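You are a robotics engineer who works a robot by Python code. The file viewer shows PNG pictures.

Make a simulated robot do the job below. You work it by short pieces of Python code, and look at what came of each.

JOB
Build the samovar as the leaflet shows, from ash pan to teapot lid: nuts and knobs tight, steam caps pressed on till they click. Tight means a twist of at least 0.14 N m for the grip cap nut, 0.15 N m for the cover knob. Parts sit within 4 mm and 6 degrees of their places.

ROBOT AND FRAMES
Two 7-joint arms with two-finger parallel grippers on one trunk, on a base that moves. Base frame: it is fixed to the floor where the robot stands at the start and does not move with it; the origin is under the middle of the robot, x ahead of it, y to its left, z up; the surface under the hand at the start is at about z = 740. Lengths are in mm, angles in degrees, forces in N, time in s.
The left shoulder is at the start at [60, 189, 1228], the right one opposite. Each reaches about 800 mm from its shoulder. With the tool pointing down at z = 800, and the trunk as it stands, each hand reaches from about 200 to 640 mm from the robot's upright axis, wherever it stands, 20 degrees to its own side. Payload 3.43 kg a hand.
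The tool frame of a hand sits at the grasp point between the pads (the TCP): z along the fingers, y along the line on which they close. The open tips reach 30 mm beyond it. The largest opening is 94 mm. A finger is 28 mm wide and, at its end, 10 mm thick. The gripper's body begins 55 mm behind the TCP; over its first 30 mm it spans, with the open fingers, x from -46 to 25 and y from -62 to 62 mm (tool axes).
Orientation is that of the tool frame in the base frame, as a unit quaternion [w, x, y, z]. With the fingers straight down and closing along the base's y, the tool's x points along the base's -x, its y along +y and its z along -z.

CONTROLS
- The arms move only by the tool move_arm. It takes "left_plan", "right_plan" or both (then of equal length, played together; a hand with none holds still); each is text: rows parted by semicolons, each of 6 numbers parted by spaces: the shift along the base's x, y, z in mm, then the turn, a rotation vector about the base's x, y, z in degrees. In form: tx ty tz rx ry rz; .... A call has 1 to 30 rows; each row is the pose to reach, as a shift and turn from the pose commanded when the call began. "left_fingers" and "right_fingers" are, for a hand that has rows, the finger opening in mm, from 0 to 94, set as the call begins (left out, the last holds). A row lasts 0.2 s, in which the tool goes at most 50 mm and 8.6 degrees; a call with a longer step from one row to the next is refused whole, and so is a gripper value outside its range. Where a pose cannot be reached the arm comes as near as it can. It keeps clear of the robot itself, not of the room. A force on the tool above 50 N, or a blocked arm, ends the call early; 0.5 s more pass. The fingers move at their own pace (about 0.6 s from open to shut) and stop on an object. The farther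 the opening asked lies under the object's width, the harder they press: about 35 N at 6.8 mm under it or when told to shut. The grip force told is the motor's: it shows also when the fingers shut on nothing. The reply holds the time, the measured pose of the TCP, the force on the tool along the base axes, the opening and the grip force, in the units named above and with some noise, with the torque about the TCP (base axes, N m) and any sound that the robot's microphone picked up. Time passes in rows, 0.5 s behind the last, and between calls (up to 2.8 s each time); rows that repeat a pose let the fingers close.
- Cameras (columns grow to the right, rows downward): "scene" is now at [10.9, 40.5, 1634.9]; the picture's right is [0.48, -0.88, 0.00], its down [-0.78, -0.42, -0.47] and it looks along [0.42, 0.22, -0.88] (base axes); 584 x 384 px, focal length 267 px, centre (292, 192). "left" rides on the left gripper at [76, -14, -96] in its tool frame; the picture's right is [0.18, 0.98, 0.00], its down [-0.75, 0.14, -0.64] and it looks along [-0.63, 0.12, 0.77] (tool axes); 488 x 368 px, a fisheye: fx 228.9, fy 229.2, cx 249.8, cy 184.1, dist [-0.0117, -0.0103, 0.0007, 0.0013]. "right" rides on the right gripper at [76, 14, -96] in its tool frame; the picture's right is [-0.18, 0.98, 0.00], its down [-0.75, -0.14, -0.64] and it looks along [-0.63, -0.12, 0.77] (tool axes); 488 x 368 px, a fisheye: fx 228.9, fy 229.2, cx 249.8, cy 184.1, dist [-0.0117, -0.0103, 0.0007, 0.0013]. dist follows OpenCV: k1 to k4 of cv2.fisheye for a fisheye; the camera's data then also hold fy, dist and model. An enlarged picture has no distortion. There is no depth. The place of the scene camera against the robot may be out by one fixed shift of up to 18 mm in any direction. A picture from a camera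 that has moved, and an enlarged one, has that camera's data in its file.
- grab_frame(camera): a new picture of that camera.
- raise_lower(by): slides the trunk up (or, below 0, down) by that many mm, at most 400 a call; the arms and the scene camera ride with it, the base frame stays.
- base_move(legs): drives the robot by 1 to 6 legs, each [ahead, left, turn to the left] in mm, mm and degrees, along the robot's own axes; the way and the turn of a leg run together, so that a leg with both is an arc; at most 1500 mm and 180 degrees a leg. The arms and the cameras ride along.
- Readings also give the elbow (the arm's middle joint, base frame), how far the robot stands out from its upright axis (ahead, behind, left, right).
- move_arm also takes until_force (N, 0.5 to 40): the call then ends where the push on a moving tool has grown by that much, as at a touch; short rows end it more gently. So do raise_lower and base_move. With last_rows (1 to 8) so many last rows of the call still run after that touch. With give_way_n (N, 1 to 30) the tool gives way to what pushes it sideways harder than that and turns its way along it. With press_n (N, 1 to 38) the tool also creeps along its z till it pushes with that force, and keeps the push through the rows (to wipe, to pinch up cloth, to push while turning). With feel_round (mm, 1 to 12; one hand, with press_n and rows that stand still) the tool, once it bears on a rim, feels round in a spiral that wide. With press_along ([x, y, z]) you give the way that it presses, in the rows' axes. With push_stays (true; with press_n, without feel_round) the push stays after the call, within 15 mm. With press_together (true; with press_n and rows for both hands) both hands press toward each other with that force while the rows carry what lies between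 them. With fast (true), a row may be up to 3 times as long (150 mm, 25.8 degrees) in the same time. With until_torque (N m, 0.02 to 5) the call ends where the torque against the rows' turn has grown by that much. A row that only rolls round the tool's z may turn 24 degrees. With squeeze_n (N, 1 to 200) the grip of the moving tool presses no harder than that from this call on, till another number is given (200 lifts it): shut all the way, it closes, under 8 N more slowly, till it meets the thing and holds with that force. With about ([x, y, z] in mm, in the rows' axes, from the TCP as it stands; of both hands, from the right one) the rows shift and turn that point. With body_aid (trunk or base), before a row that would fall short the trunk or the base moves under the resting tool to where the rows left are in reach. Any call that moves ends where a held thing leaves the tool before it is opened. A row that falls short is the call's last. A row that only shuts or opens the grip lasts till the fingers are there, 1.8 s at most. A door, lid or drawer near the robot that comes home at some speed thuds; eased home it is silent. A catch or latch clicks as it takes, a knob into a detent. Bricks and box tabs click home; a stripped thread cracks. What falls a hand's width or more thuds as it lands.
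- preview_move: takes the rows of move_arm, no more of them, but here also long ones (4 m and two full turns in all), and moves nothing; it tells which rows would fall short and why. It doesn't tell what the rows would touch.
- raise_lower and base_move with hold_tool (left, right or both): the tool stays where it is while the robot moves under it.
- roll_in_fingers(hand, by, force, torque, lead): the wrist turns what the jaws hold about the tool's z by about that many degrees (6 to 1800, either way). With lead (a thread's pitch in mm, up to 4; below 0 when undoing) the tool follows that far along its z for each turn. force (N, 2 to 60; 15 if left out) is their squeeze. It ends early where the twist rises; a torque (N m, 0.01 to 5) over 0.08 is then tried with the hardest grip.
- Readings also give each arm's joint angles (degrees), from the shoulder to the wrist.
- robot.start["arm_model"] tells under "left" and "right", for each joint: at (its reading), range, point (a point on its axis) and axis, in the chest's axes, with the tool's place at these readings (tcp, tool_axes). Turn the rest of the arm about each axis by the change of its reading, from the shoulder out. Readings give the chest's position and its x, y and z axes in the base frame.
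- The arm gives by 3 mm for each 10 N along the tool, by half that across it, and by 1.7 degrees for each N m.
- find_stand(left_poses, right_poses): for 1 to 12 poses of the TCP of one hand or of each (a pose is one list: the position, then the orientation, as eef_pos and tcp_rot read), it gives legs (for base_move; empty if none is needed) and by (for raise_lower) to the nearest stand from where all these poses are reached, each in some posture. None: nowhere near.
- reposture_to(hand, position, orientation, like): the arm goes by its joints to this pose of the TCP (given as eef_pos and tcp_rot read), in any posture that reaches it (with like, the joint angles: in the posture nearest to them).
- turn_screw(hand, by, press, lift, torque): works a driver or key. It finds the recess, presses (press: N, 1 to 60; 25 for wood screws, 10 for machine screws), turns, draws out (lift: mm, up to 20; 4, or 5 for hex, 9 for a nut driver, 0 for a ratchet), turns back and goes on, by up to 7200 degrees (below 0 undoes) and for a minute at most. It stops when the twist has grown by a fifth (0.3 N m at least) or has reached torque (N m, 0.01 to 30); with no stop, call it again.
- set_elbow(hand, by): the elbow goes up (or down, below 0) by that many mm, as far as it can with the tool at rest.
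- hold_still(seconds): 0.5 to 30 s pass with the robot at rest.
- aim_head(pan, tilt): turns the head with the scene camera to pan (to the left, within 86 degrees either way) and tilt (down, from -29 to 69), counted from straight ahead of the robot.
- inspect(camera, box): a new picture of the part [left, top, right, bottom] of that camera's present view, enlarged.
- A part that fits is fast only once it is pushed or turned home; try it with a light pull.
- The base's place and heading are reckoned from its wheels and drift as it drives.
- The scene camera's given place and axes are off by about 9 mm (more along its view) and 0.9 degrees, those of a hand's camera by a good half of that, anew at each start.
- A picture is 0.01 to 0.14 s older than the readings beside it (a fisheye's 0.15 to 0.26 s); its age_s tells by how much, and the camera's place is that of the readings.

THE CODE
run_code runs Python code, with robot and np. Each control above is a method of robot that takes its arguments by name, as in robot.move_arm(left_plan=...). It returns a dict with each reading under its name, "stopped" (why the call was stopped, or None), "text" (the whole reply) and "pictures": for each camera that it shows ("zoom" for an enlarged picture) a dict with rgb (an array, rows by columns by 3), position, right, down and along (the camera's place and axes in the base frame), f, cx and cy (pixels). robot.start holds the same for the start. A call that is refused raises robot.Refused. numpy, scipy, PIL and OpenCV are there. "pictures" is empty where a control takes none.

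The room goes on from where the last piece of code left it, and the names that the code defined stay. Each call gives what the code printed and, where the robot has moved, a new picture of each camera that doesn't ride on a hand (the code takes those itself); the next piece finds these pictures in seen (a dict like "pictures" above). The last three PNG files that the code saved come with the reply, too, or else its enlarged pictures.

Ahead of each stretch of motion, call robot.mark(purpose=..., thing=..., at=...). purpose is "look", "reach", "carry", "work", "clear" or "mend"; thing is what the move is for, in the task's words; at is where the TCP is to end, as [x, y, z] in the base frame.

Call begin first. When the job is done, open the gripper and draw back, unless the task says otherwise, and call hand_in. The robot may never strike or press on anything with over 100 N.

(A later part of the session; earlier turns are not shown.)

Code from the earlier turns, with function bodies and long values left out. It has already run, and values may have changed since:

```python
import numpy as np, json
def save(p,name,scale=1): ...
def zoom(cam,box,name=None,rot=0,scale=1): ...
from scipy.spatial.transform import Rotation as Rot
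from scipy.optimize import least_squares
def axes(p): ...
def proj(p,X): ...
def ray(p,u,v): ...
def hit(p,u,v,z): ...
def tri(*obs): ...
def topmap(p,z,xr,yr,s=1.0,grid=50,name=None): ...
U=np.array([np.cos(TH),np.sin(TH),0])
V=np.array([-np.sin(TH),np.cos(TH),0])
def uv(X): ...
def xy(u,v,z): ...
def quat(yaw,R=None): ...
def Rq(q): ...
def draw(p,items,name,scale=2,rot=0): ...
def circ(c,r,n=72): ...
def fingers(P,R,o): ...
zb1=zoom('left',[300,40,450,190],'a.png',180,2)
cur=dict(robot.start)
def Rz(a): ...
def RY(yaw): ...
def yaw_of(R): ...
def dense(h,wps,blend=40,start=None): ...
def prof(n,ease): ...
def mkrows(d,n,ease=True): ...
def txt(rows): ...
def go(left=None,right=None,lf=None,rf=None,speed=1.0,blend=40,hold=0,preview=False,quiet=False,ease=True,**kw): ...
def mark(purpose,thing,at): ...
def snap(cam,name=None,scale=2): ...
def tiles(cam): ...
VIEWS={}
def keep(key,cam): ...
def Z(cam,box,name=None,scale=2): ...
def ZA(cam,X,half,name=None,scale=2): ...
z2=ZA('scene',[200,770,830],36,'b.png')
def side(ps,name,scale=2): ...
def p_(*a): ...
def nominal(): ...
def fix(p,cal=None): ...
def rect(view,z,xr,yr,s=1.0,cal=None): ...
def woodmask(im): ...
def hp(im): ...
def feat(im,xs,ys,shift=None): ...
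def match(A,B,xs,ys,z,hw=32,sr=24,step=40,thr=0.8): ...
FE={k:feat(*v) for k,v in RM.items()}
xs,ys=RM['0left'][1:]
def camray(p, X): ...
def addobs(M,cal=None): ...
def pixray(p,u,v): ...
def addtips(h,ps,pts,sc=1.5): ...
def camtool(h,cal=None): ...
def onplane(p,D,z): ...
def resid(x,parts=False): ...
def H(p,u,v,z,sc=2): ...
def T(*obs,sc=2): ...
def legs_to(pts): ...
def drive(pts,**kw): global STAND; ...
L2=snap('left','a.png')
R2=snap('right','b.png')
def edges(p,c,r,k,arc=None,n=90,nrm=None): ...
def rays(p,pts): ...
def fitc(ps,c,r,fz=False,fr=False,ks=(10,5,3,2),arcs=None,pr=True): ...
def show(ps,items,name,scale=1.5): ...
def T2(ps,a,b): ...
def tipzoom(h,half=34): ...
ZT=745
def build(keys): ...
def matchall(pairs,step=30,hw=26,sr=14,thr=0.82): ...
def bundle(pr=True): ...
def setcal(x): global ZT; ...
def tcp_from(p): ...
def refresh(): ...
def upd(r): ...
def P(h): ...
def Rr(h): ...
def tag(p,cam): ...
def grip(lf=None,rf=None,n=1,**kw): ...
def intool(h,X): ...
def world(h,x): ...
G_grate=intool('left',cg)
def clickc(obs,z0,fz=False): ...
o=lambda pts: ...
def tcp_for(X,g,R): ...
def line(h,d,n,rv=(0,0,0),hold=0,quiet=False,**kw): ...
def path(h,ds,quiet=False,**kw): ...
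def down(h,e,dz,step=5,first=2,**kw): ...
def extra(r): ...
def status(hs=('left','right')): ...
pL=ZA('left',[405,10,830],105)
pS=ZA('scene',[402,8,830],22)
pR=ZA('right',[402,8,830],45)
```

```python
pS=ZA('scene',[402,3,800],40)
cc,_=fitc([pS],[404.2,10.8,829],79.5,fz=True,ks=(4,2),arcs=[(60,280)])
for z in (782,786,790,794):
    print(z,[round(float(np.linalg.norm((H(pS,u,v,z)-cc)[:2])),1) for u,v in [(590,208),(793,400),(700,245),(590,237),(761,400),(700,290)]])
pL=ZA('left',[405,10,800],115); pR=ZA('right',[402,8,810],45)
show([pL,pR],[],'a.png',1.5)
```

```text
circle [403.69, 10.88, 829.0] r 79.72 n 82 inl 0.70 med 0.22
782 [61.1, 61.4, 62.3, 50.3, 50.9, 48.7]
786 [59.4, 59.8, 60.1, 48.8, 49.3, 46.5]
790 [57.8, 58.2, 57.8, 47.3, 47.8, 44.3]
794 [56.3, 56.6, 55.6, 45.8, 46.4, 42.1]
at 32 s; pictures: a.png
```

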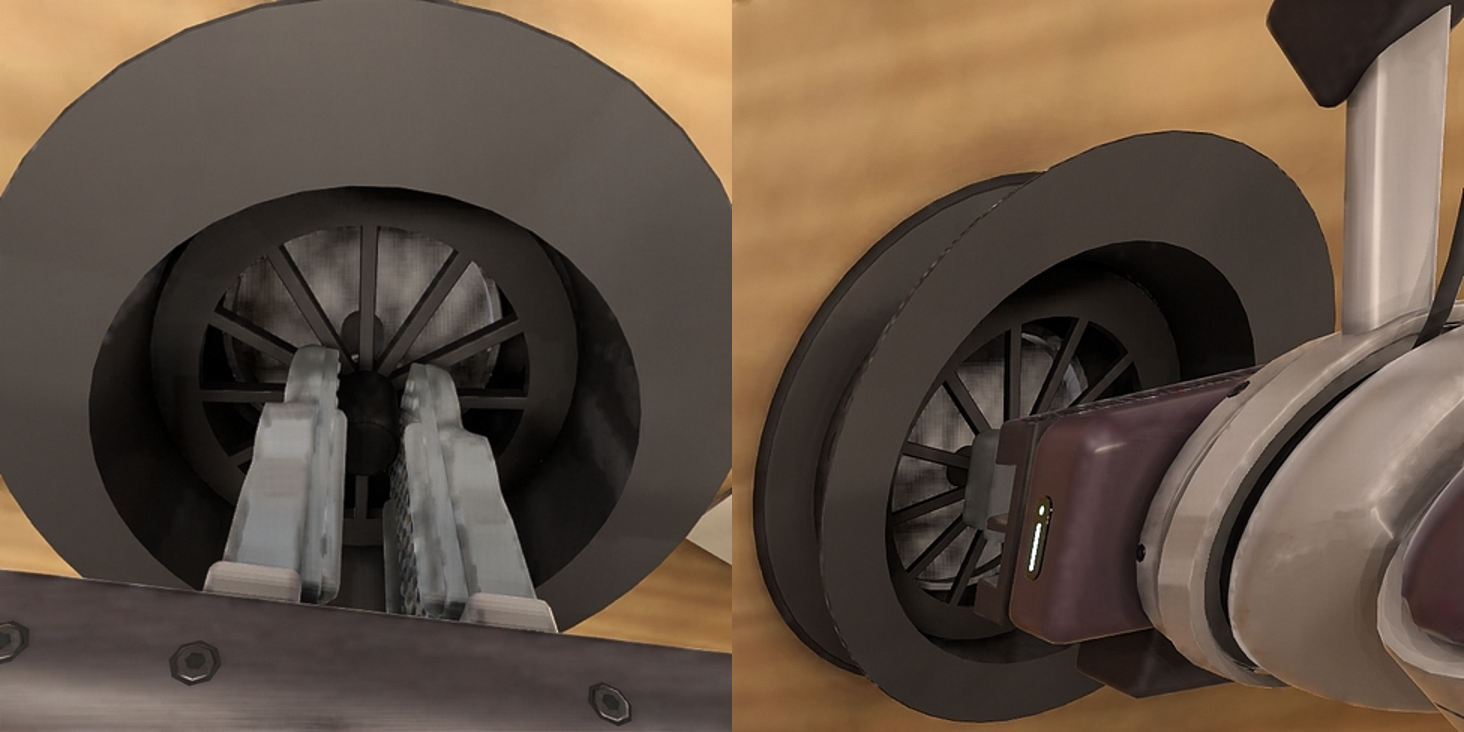

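```python
mark('clear','grate',xy(420,110,1110))
grip(lf=40)
print('valve top',T((L2,976-385,736-696),(R2,976-159,736-717)),'spout',T((L2,976-393,736-671),(R2,976-171,736-697)))
def best_tile(key,X):
    out=None
    for t in VIEWS[key]['tiles']:
        w=proj(fix(t),X)[0]; m=min(w[0],w[1],t['rgb'].shape[1]-w[0],t['rgb'].shape[0]-w[1])
        if out is None or m>out[0]: out=(m,t)
    return out[1]
t1=best_tile('2left',[265,790,790]); t2=best_tile('2right',[265,790,790]); side([t1,t2],'a.png',1.5)
print('old pts: valve',T((z2,747,276),(L2,976-385,736-696)),'stud near',T((z2,835,453),(zb1,976-887,976-297)),'stud far',T((z2,112,386),(zb1,976-267,976-409)))
t3=best_tile('2scene',[155,745,900]); side([t3],'b.png',2)
```

```text
left [401.3  11.3 829.8] eef [404.1   9.9 828.7] uv [ 376.3 -139.8  829.8] yaw 23.0 z [-0.001, -0.001, -1.0] F [0.0, -0.9, 0.6] T [0.03, 0.03, -0.01] open 40.0 g 0.1 j [-42, 65, 26, 62, 0, 27, 42] elz 1262.4
t 33.5 base [-13.2, -35.8, 23.0] chest z 1226.9
valve top (array([264.5, 793.5, 782.3]), [1.1, 1.1]) spout (array([285.1, 805.7, 752.4]), [0.2, 0.2])
old pts: valve (array([265.3, 791.7, 789.9]), [0.8, 0.8]) stud near (array([202.4, 641.5, 879.1]), [0.3, 0.3]) stud far (array([113.5, 846.2, 890.3]), [0.3, 0.3])
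at 34 s; pictures: scene, a.png, b.png
```

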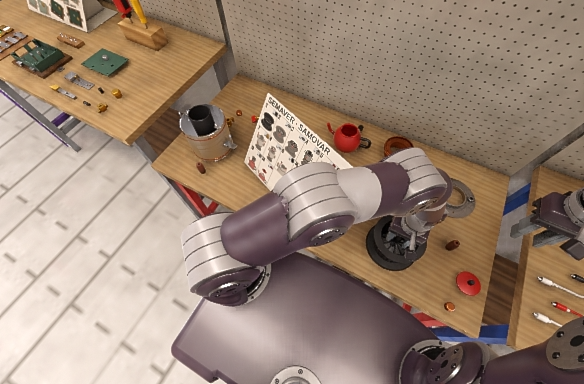

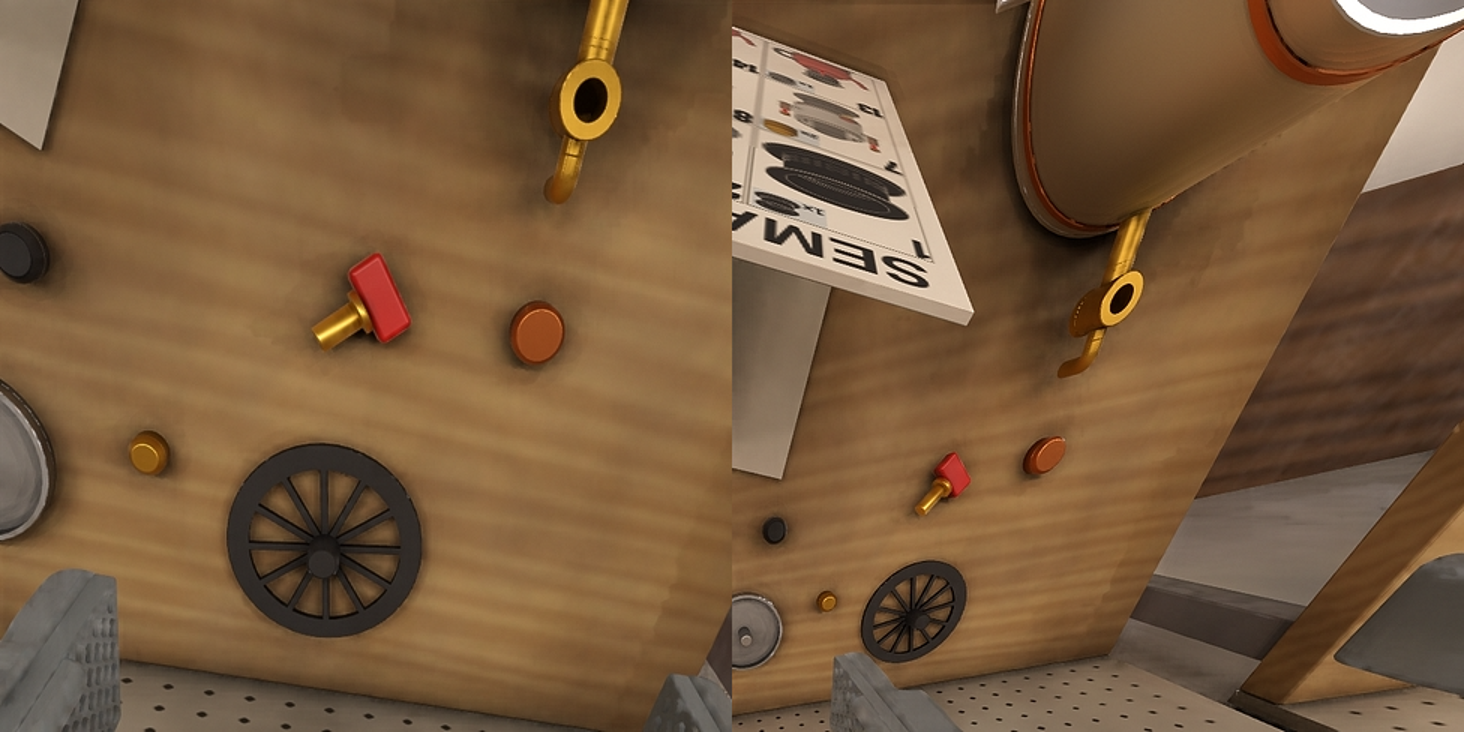

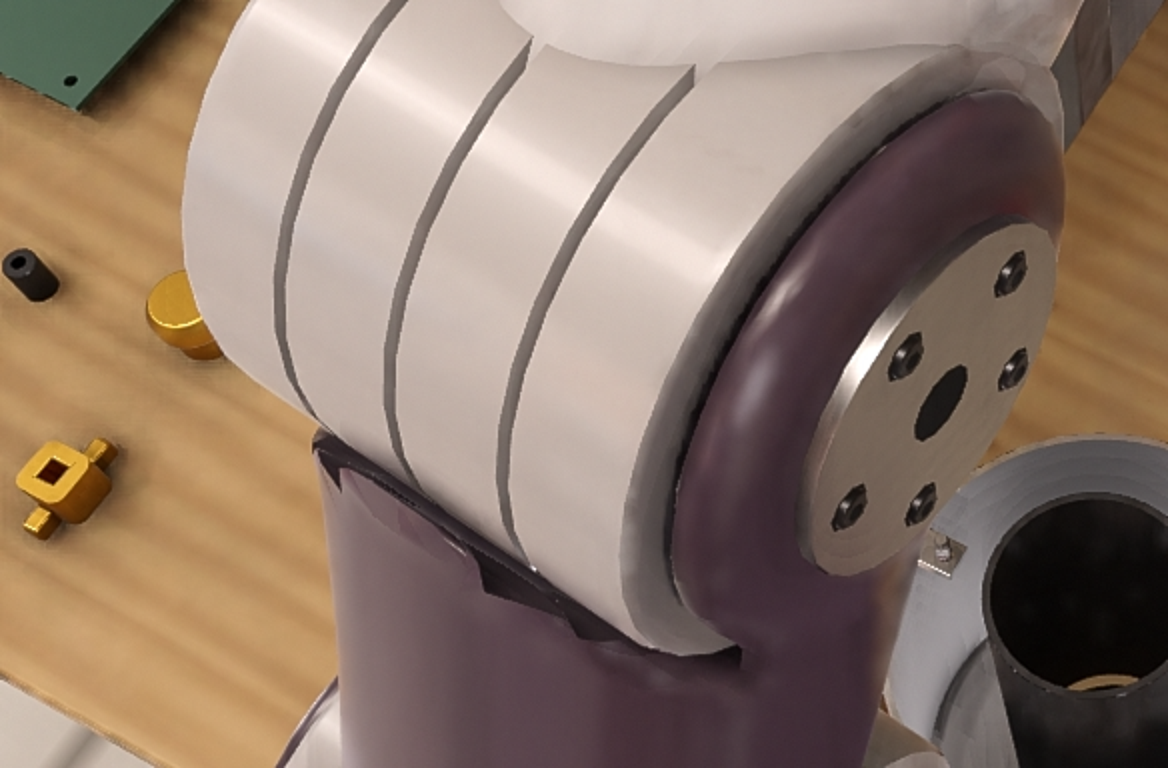

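```python
def go(left=None,right=None,lf=None,rf=None,speed=1.0,blend=40,hold=0,preview=False,quiet=False,ease=True,delay={},**kw):
    ds={h:dense(h,w,blend) for h,w in (('left',left),('right',right)) if w is not None}
    ns={}
    for h,d in ds.items():
        n=1
        while prof(n,ease)[1]<d[2]/speed: n+=1
        ns[h]=n
    N=max(ns[h]+delay.get(h,0) for h in ds)
    if N+hold>30: raise Exception('too many rows %d'%N)
    a={}
    for h,d in ds.items():
        k=delay.get(h,0); n=(N-k) if (not delay or k>0) else ns[h]
        rows=[np.zeros(6)]*k+mkrows(d,n,ease); rows+=[rows[-1]]*(N+hold-len(rows)); a[h+'_plan']=txt(rows)
    if preview:
        t=robot.preview_move(**a)['text']; print(N,t); return t
    if lf is not None: a['left_fingers']=lf
    if rf is not None: a['right_fingers']=rf
    r=upd(robot.move_arm(**a,**kw))
    if not quiet: extra(r); status(tuple(ds))
    return r
def rob(x,y,z):
    bx,by,hd=cur['robot x, y, heading']; return Rz(hd).apply([x,y,0])+[bx,by,z]
def HD(): return cur['robot x, y, heading'][2]
pl=P('left')
Lw=[pl+[0,0,120],(xy(378,-120,1080),23),(rob(400,150,1115),5),(rob(330,470,1110),-29)]
Rw_=[(rob(400,-100,1110),68),(rob(330,110,1110),113)]
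go(left=Lw,right=Rw_,delay={'right':8},preview=True)
```

```text
21 every row is in reach
at 34 s; pictures: scene
```

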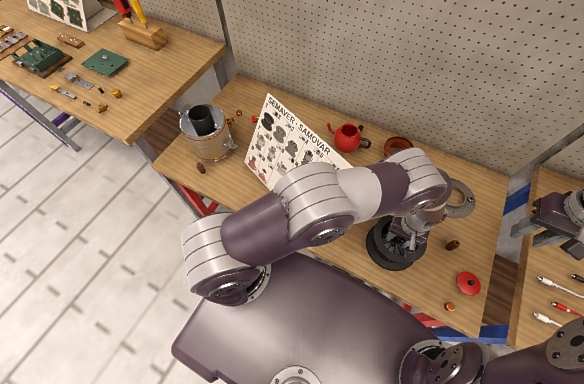

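```python
mark('reach','tank body',xy(455,560,1110))
go(left=Lw,right=Rw_,delay={'right':8},rf=94)
pS=ZA('scene',[402,8,800],26,'a.png')
drive([(125,450,22)])
snap('left','b.png'); snap('right','c.png');
```

```text
left [ 106.7  527.1 1108.8] eef [ 107.6  525.  1110.4] uv [ 296.4  448.7 1108.8] yaw -28.9 z [-0.0, -0.007, -1.0] F [-0.1, 0.0, 0.2] T [-0.02, 0.02, 0.01] open 40.0 g 0.0 j [46, 16, 24, 94, 0, 46, -98] elz 1480.5
right [ 247.6  195.3 1108.6] eef [ 246.2  195.7 1108.7] uv [ 302.7   88.3 1108.6] yaw 112.9 z [0.001, 0.002, -1.0] F [-0.5, -0.5, 0.0] T [0.0, -0.02, 0.0] open 94.0 g 0.0 j [-48, 20, 19, 94, 0, 46, -42] elz 1476.4
t 38.9 base [-13.2, -35.7, 23.0] chest z 1227.6
[[154.8, 476.8, -1.0]]
left [  90.1 1034.2 1108.4] eef [  90.7 1033.2 1108.4] uv [ 470.9  925.1 1108.4] yaw -30.7 z [-0.001, -0.009, -1.0] F [0.3, -0.9, -0.3] T [-0.03, 0.01, 0.01] open 40.0 g 0.0 j [46, 16, 24, 95, 0, 46, -98] elz 1480.8
right [ 220.3  696.8 1109.3] eef [ 218.5  698.2 1108.6] uv [ 465.3  563.5 1109.3] yaw 111.2 z [0.001, 0.001, -1.0] F [-0.2, -0.1, 0.0] T [-0.02, -0.01, 0.0] open 94.0 g 0.0 j [-48, 20, 20, 95, 0, 46, -42] elz 1476.9
t 41.8 base [-48.0, 471.4, 21.2] chest z 1227.9
base uv [132.1 455.1  21.2]
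at 42 s; pictures: scene, a.png, b.png, c.png
```

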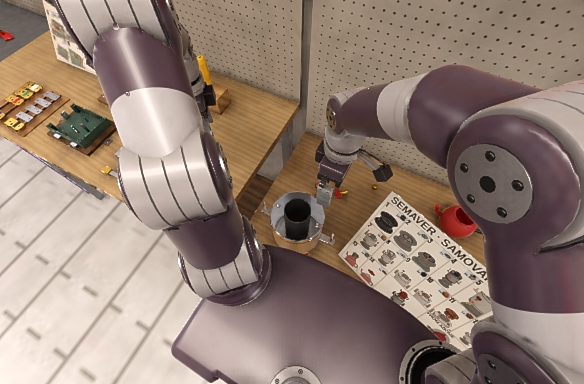

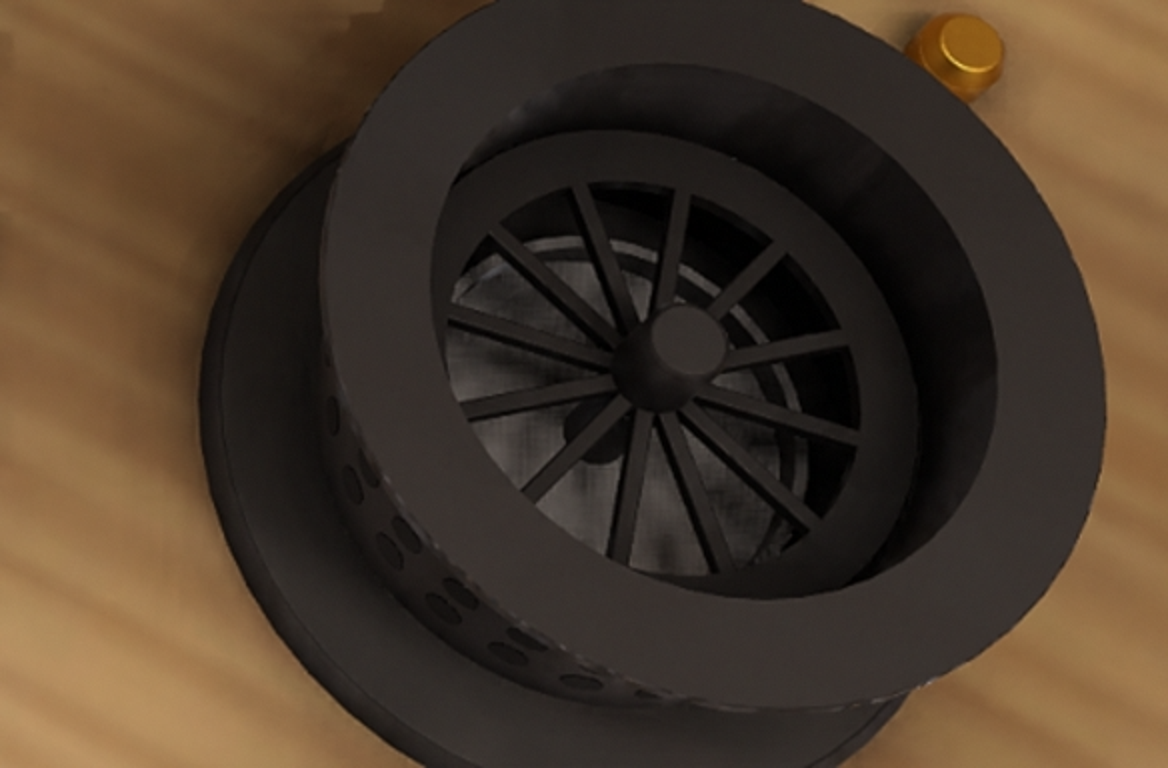

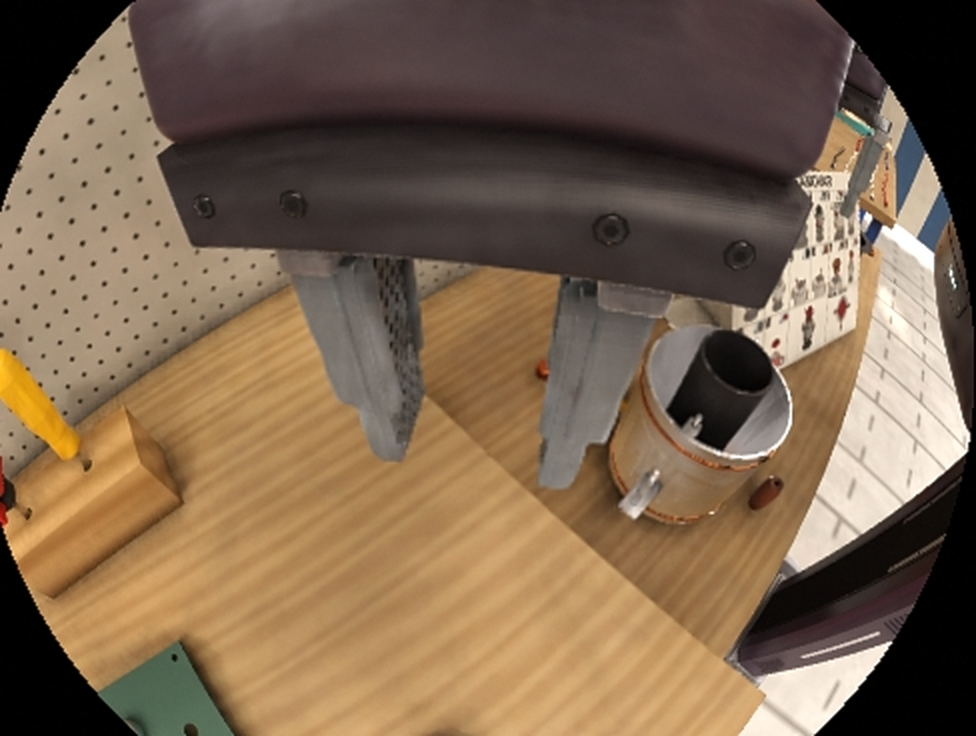

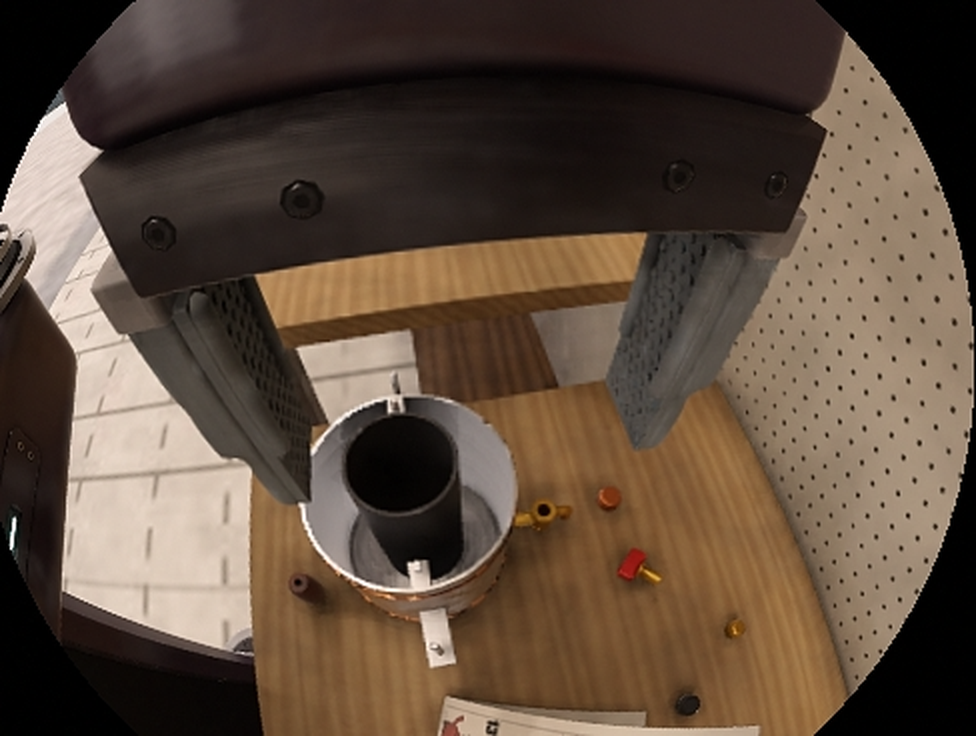

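```python
for c in ('left','right','scene'): keep('5'+c,c)
bS=ZA('scene',[157,744,870],32,'a.png'); bR=ZA('right',[165,744,870],80,'b.png'); bL=ZA('left',[157,744,860],55,'c.png')
```

```text
at 42 s; pictures: a.png, b.png, c.png
```

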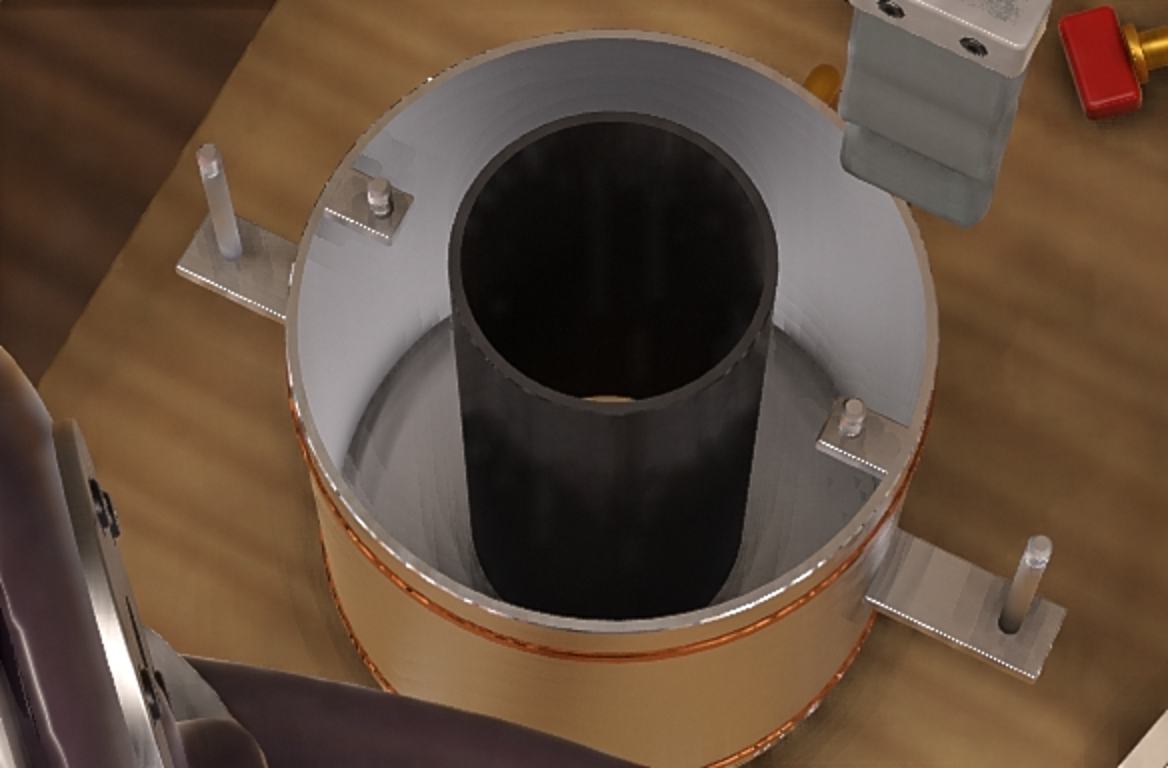

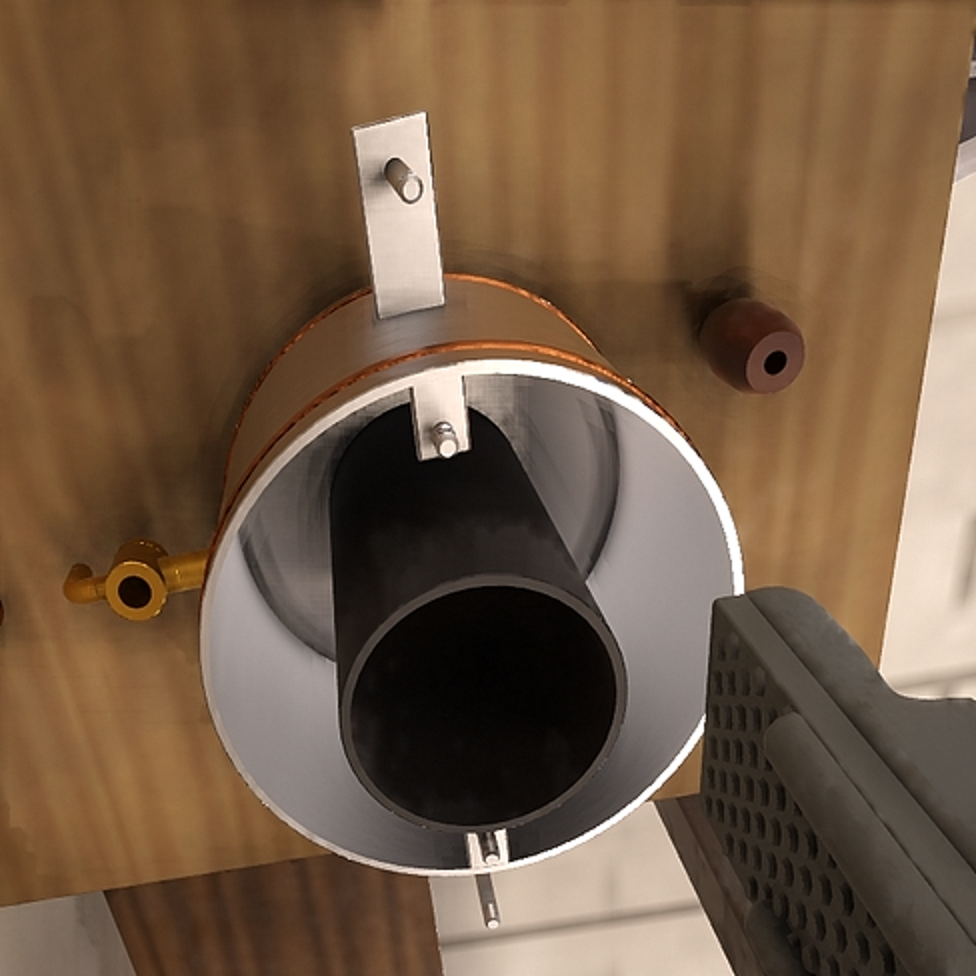

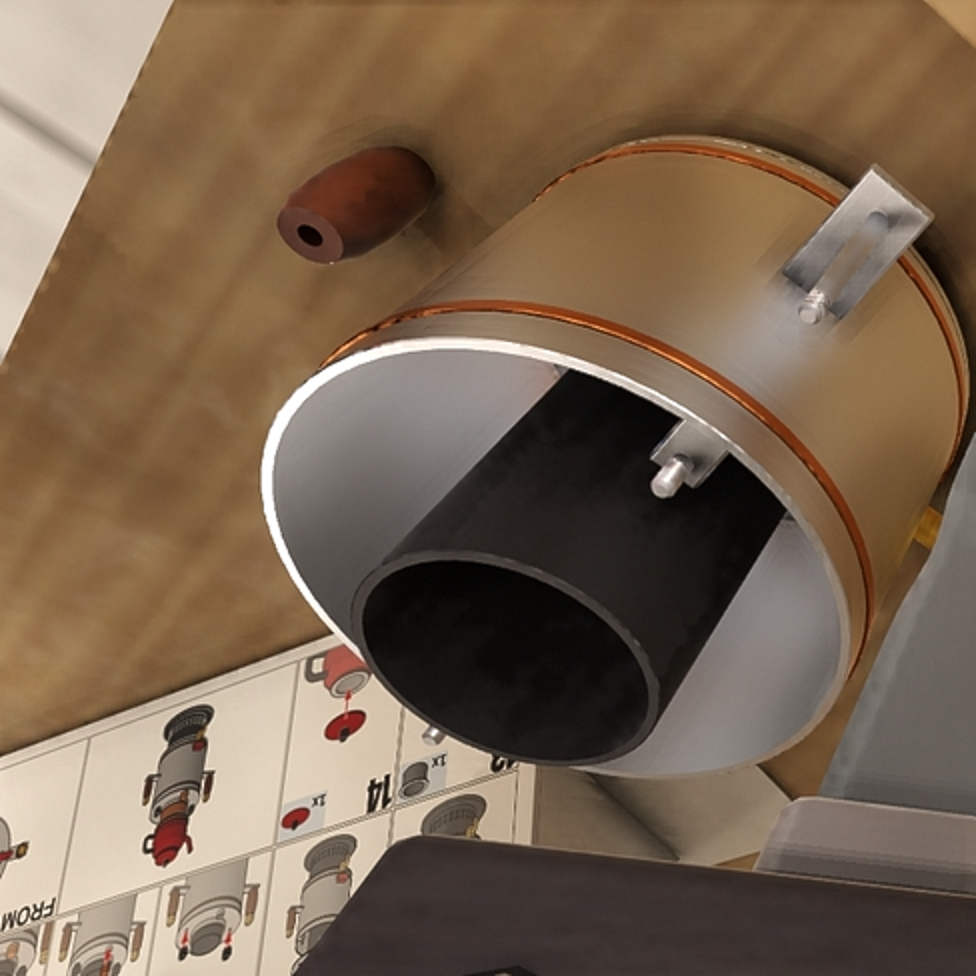

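```python
gsR,e1=T((bS,1038,542),(bR,411,188)); gsL,e2=T((bS,206,150),(bR,492,923),(bL,808,314))
csR,e3=T((bS,854,405),(bR,447,448),(bL,430,739)); csL,e4=T((bS,377,184),(bR,491,859),(bL,661,489))
print('grip studs',gsR,e1,gsL,e2); print('cover studs',csR,e3,csL,e4)
print('bracket R corners',T((bS,1035,676),(bR,426,113)),T((bS,1066,610),(bR,353,129)))
print('bracket L corners',T((bS,177,266),(bL,874,168)))
c,r=clickc([(bS,[(610,111),(778,260),(615,416),(449,265)],2),(bR,[(487,574),(627,700),(490,833),(340,715)],2),(bL,[(440,551),(352,620),(570,766),(660,700)],2)],935)
cC,rC=fitc([bS,bR,bL],c,r,ks=(3,2))
c,r=clickc([(bS,[(610,30),(939,330),(287,330),(610,633)],2),(bR,[(480,360),(745,580),(201,640),(440,876)],2),(bL,[(450,338),(261,480),(852,650),(640,780)],2)],905)
cR,rR=fitc([bS,bR,bL],c,r,ks=(3,2))
print('gripB top',T((bR,775,362),(bL,310,235)))
print('valve',H(bR,134,593,783))
show([bR,bL],[circ(cC,rC),circ(cR,rR),circ([*cR[:2],ZT+10],rR),gsR,gsL,csR,csL],'a.png',1.5)
```

```text
grip studs [205.1 646.9 873.3] [0.9, 0.9] [115.9 863.9 875.8] [2.6, 2.1, 1.2]
cover studs [185.  694.1 911.5] [2.4, 1.9, 1.0] [136.  815.3 906.5] [2.7, 2.1, 1.4]
bracket R corners (array([199.9, 632.1, 810.6]), [1.4, 1.4]) (array([219.5, 639.8, 807.4]), [1.3, 1.3])
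bracket L corners (array([103.2, 869.7, 805.4]), [0.9, 0.9])
click [160.64, 755.27, 928.14, 39.27] 3.15
circle [161.75, 755.88, 927.88] r 39.21 n 175 inl 0.65 med 0.25
click [160.88, 755.11, 892.7, 80.73] 3.77
circle [161.98, 756.09, 892.38] r 80.92 n 195 inl 0.64 med 0.25
gripB top (array([ 63.5, 676.3, 789.4]), [0.8, 0.8])
valve [270.9 801.8 783. ]
at 42 s; pictures: a.png
```

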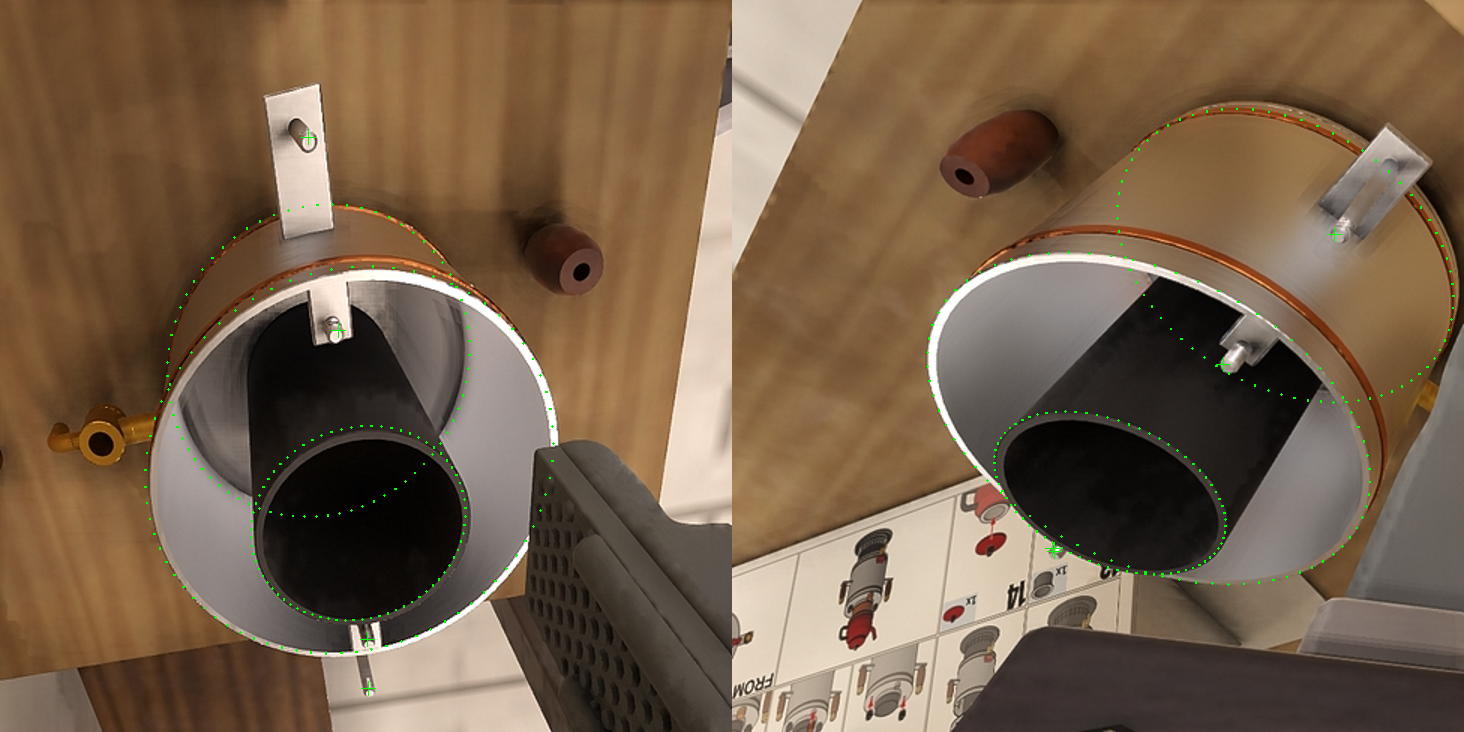

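```python
def localb(keys,pts=(),pr=True,sig=(1.2,0.12)):
    # pts: list of [(key,picture,u,v,sc),...]; returns per-view corrections and points
    build(keys); Mm={}
    for i,a in enumerate(keys):
        for b in keys[i+1:]:
            m=match(FE[a],FE[b],xs,ys,ZT,hw=26,sr=10,step=26,thr=0.82)
            if len(m)>=2:
                fa,fb=fix(VIEWS[a]['full']),fix(VIEWS[b]['full']); Mm[a,b]=(np.array([camray(fa,q[0]) for q in m]),np.array([camray(fb,q[1]) for q in m]))
    F0={k:fix(VIEWS[k]['full']) for k in keys}
    PR=[[(k,pixray(p,u/sc,v/sc)) for k,p,u,v,sc in o] for o in pts]
    def poses(x): return {k:(F0[k]['position']+x[6*i:6*i+3],Rot.from_rotvec(x[6*i+3:6*i+6],degrees=True).apply(axes(F0[k]))) for i,k in enumerate(keys)}
    def solve(F,o):
        A=np.zeros((3,3));b=np.zeros(3);L=[]
        for k,d in o:
            O,Ax=F[k]; w=d@Ax; Mx=np.eye(3)-np.outer(w,w); A+=Mx; b+=Mx@O; L.append((O,Mx))
        X=np.linalg.solve(A,b); return X,np.concatenate([Mx@(X-O) for O,Mx in L])
    def res(x):
        F=poses(x); r=[np.zeros(1)]
        for (a,b),(da,db) in Mm.items():
            def op(k,D): O,A=F[k]; W=D@A; return O+W*((ZT-O[2])/W[:,2])[:,None]
            e=op(a,da)-op(b,db); r.append(np.r_[e@U/0.4,e@V/1.2])
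        for o in PR: r.append(solve(F,o)[1]/0.25)
        r=np.concatenate(r); r=np.sign(r)*np.sqrt(2*(np.sqrt(1+r*r)-1))
        return np.r_[r,(x.reshape(-1,6)/([sig[0]]*3+[sig[1]]*3)).ravel()]
    x=least_squares(res,np.zeros(6*len(keys)),method='lm').x; F=poses(x)
    if pr: print({k:len(v[0]) for k,v in Mm.items()},np.round(x.reshape(-1,6),2).tolist())
    out=[solve(F,o) for o in PR]
    if pr:
        for X,e in out: print(np.round(X,1),round(float(np.abs(e).max()),2))
    return F,[X for X,e in out]
def setpose(p,F):
    q=dict(p); q['position']=F[0]; q['right'],q['down'],q['along']=F[1]; q['fixed']=True; return q
S_,R_,L_='5scene','5right','5left'
pts=[[(S_,bS,1038,542,2),(R_,bR,411,188,2)],[(S_,bS,206,150,2),(R_,bR,492,923,2),(L_,bL,808,314,2)],
     [(S_,bS,854,405,2),(R_,bR,447,448,2),(L_,bL,430,739,2)],[(S_,bS,377,184,2),(R_,bR,491,859,2),(L_,bL,661,489,2)],
     [(S_,bS,1035,676,2),(R_,bR,426,113,2)],[(S_,bS,1066,610,2),(R_,bR,353,129,2)],[(S_,bS,177,266,2),(L_,bL,874,168,2)],[(R_,bR,775,362,2),(L_,bL,310,235,2)]]
F5,X5=localb([S_,R_,L_],pts)
qS,qR,qL=setpose(bS,F5[S_]),setpose(bR,F5[R_]),setpose(bL,F5[L_])
cC,rC=fitc([qS,qR,qL],cC,rC,ks=(4,3,2)); cR,rR=fitc([qS,qR,qL],cR,rR,ks=(4,3,2))
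gsR,gsL,csR,csL=X5[:4]
print('grip studs mid',(gsR+gsL)/2,'half',np.linalg.norm((gsR-gsL)[:2])/2,'dir',np.degrees(np.arctan2(*(gsL-gsR)[1::-1])))
print('cover studs mid',(csR+csL)/2,'half',np.linalg.norm((csR-csL)[:2])/2,'dir',np.degrees(np.arctan2(*(csL-csR)[1::-1])))
for z in (780,783,786): w=H(qR,134,593,z); print(w,np.linalg.norm((w-cC)[:2]),np.degrees(np.arctan2(*(w-cC)[1::-1])))
show([qR,qL],[circ(cC,rC),circ(cR,rR),gsR,gsL,csR,csL],'a.png',1.5)
```

```text
{('5scene', '5right'): 48, ('5right', '5left'): 39} [[0.62, 1.57, 1.1, 0.21, -0.12, 0.02], [-0.79, 0.78, 0.21, 0.1, -0.06, 0.03], [0.17, -2.35, 0.5, -0.15, -0.15, -0.06]]
[205.1 648.9 882.4] 0.29
[116.4 864.  881.4] 0.17
[184.9 695.6 917.1] 1.23
[136.2 815.8 911.6] 0.19
[200.  634.5 820.6] 0.26
[219.1 642.  818.4] 0.15
[103.  870.8 816. ] 0.01
[ 64.5 676.8 794.7] 0.02
circle [161.87, 756.46, 931.0] r 38.67 n 222 inl 0.59 med 0.29
circle [161.54, 756.02, 896.0] r 79.96 n 227 inl 0.56 med 0.34
grip studs mid [160.8 756.5 881.9] half 116.32220201280064 dir 112.42754652113763
cover studs mid [160.6 755.7 914.4] half 64.84911418640839 dir 112.0228604631775
[270.8 804.9 780. ] 119.17765783607062 23.960371973961482
[270.5 803.6 783. ] 118.4271186430453 23.458340730742606
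[270.2 802.4 786. ] 117.68578717693465 22.94994520825565
at 42 s; pictures: a.png
```

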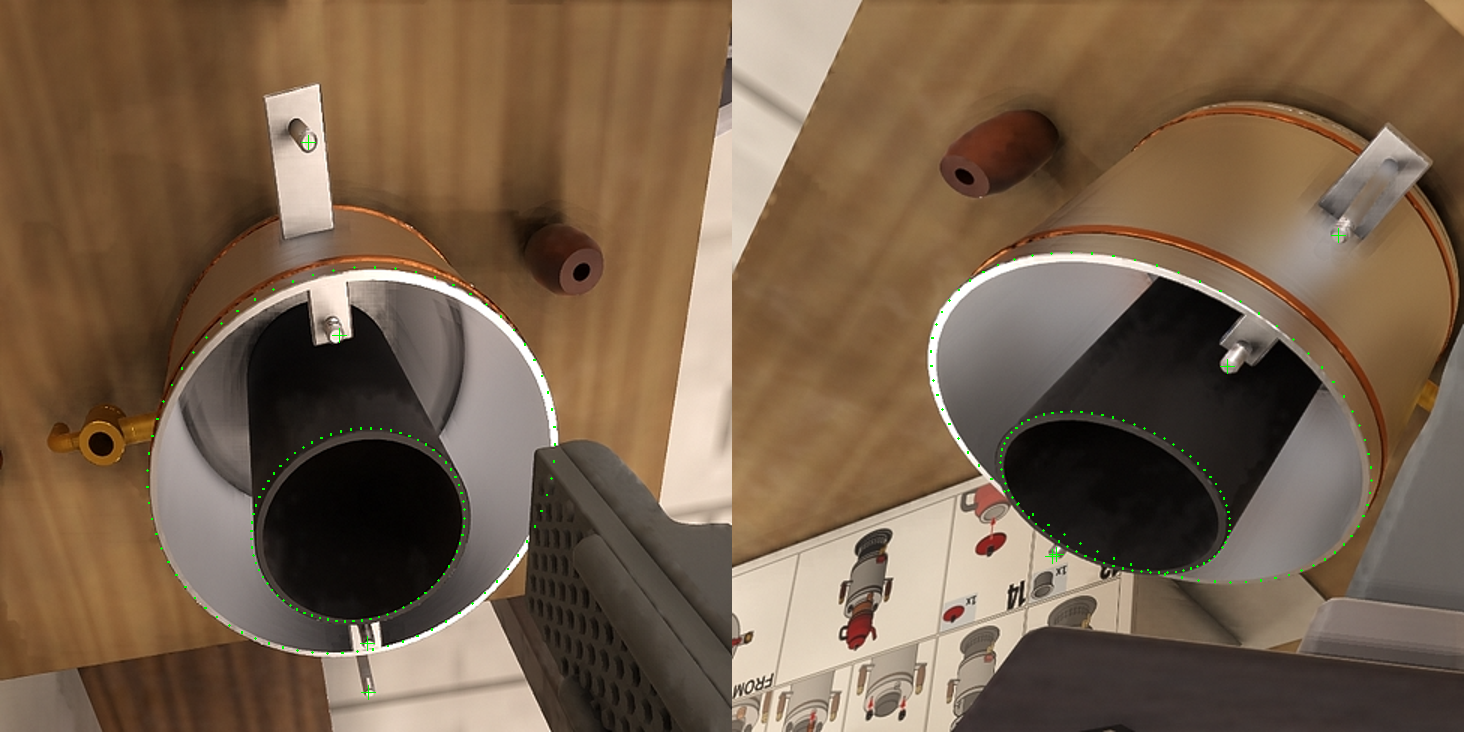

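```python
mark('reach','tank body',[161,755.5,922])
go(right=[([163,752,1040],112.3),[161.5,755.5,978]])
bR=ZA('right',[161,756,925],95)
cC2,rC2=fitc([bR],[161,756,932],38.5,fz=True,ks=(12,6,3,2)); cR2,rR2=fitc([bR],[161,756,897.5],79.5,fz=True,ks=(8,4,2))
show([bR],[circ(cC2,rC2),circ(cR2,rR2)],'a.png',2); print(intool('right',cC2))
```

```text
right [160.9 755.8 978.1] eef [160.8 756.2 978.7] uv [432.3 640.4 978.1] yaw 112.2 z [0.002, 0.002, -1.0] F [-0.4, 0.0, 1.1] T [-0.01, -0.04, 0.04] open 94.0 g 0.1 j [-58, 41, 23, 81, 0, 35, -33] elz 1387.7
t 43.9 base [-45.9, 467.8, 21.3] chest z 1226.7
circle [162.39, 751.83, 932.0] r 37.65 n 68 inl 0.87 med 0.14
circle [161.92, 752.17, 897.5] r 78.44 n 58 inl 0.72 med 0.23
[ 4.3  0.3 46. ]
at 44 s; pictures: scene, a.png
```

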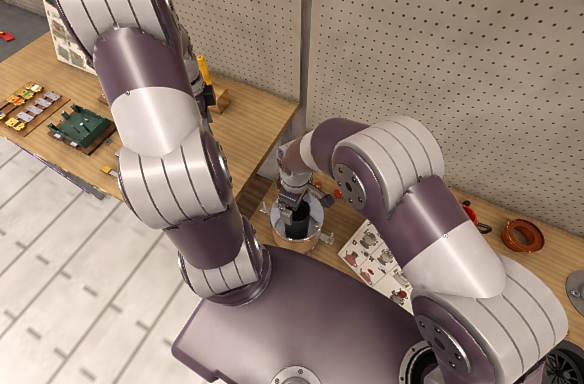

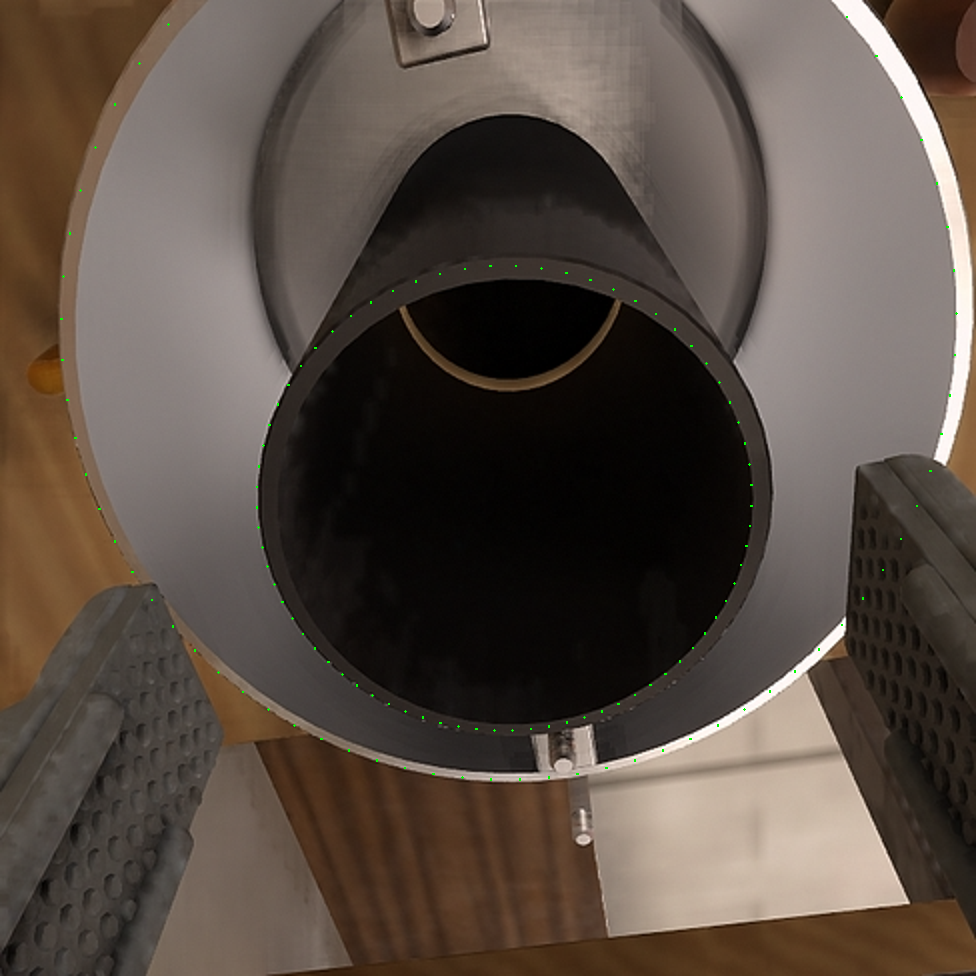

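```python
c,r=clickc([(bR,[(520,279),(752,495),(277,500),(520,724)],2)],932,True); ci,ri=fitc([bR],c,r,fz=True,ks=(3,2))
c,r=clickc([(bR,[(515,257),(772,490),(258,500),(310,345)],2)],932,True); co,ro=fitc([bR],c,r,fz=True,ks=(2,2))
c,r=clickc([(bR,[(60,300),(971,290),(520,781),(150,10),(200,655)],2)],897.5,True); cr,rr=fitc([bR],c,r,fz=True,ks=(2,2))
print(intool('right',ci),intool('right',cr))
```

```text
click [160.87, 751.55, 932.0, 36.16] 0.01
circle [160.75, 751.57, 932.0] r 36.18 n 88 inl 1.00 med 0.01
click [160.94, 751.72, 932.0, 39.15] 0.43
circle [160.77, 751.47, 932.0] r 39.07 n 90 inl 0.90 med 0.07
click [161.37, 750.73, 897.5, 79.85] 0.75
circle [160.97, 751.15, 897.5] r 79.71 n 65 inl 0.91 med 0.09
[ 3.9  1.9 46. ] [ 4.4  1.9 80.5]
at 44 s; pictures: none, as the robot has not moved
```

```python
go(right=[([160.8,751.5,960],112.3),[160.8,751.5,922]],speed=0.6,blend=10)
grip(rf=0)
bR=ZA('right',world('right',[0,0,0]),140); bS=ZA('scene',[161,752,870],32); bL=ZA('left',[161,752,860],55)
show([bR],[],'a.png',2); show([bL],[],'b.png',2)
```

```text
right [159.6 754.1 919.6] eef [160.9 752.4 920.8] uv [430.5 639.4 919.6] yaw 112.3 z [-0.001, -0.005, -1.0] F [-0.6, -0.1, 0.5] T [0.0, 0.01, -0.02] open 94.0 g 0.1 j [-58, 48, 25, 78, 0, 29, -33] elz 1346.7
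t 44.7 base [-45.9, 467.8, 21.3] chest z 1226.7
right [160.9 752.6 920.6] eef [161.  751.9 920.2] uv [431.1 637.5 920.6] yaw 112.3 z [0.003, -0.006, -1.0] F [0.0, -0.4, 0.2] T [-0.06, 0.11, 0.04] open 77.8 g 35.2 j [-58, 48, 25, 78, 0, 29, -33] elz 1346.2
t 45.7 base [-45.9, 467.8, 21.3] chest z 1226.7
at 46 s; pictures: scene, a.png, b.png
```

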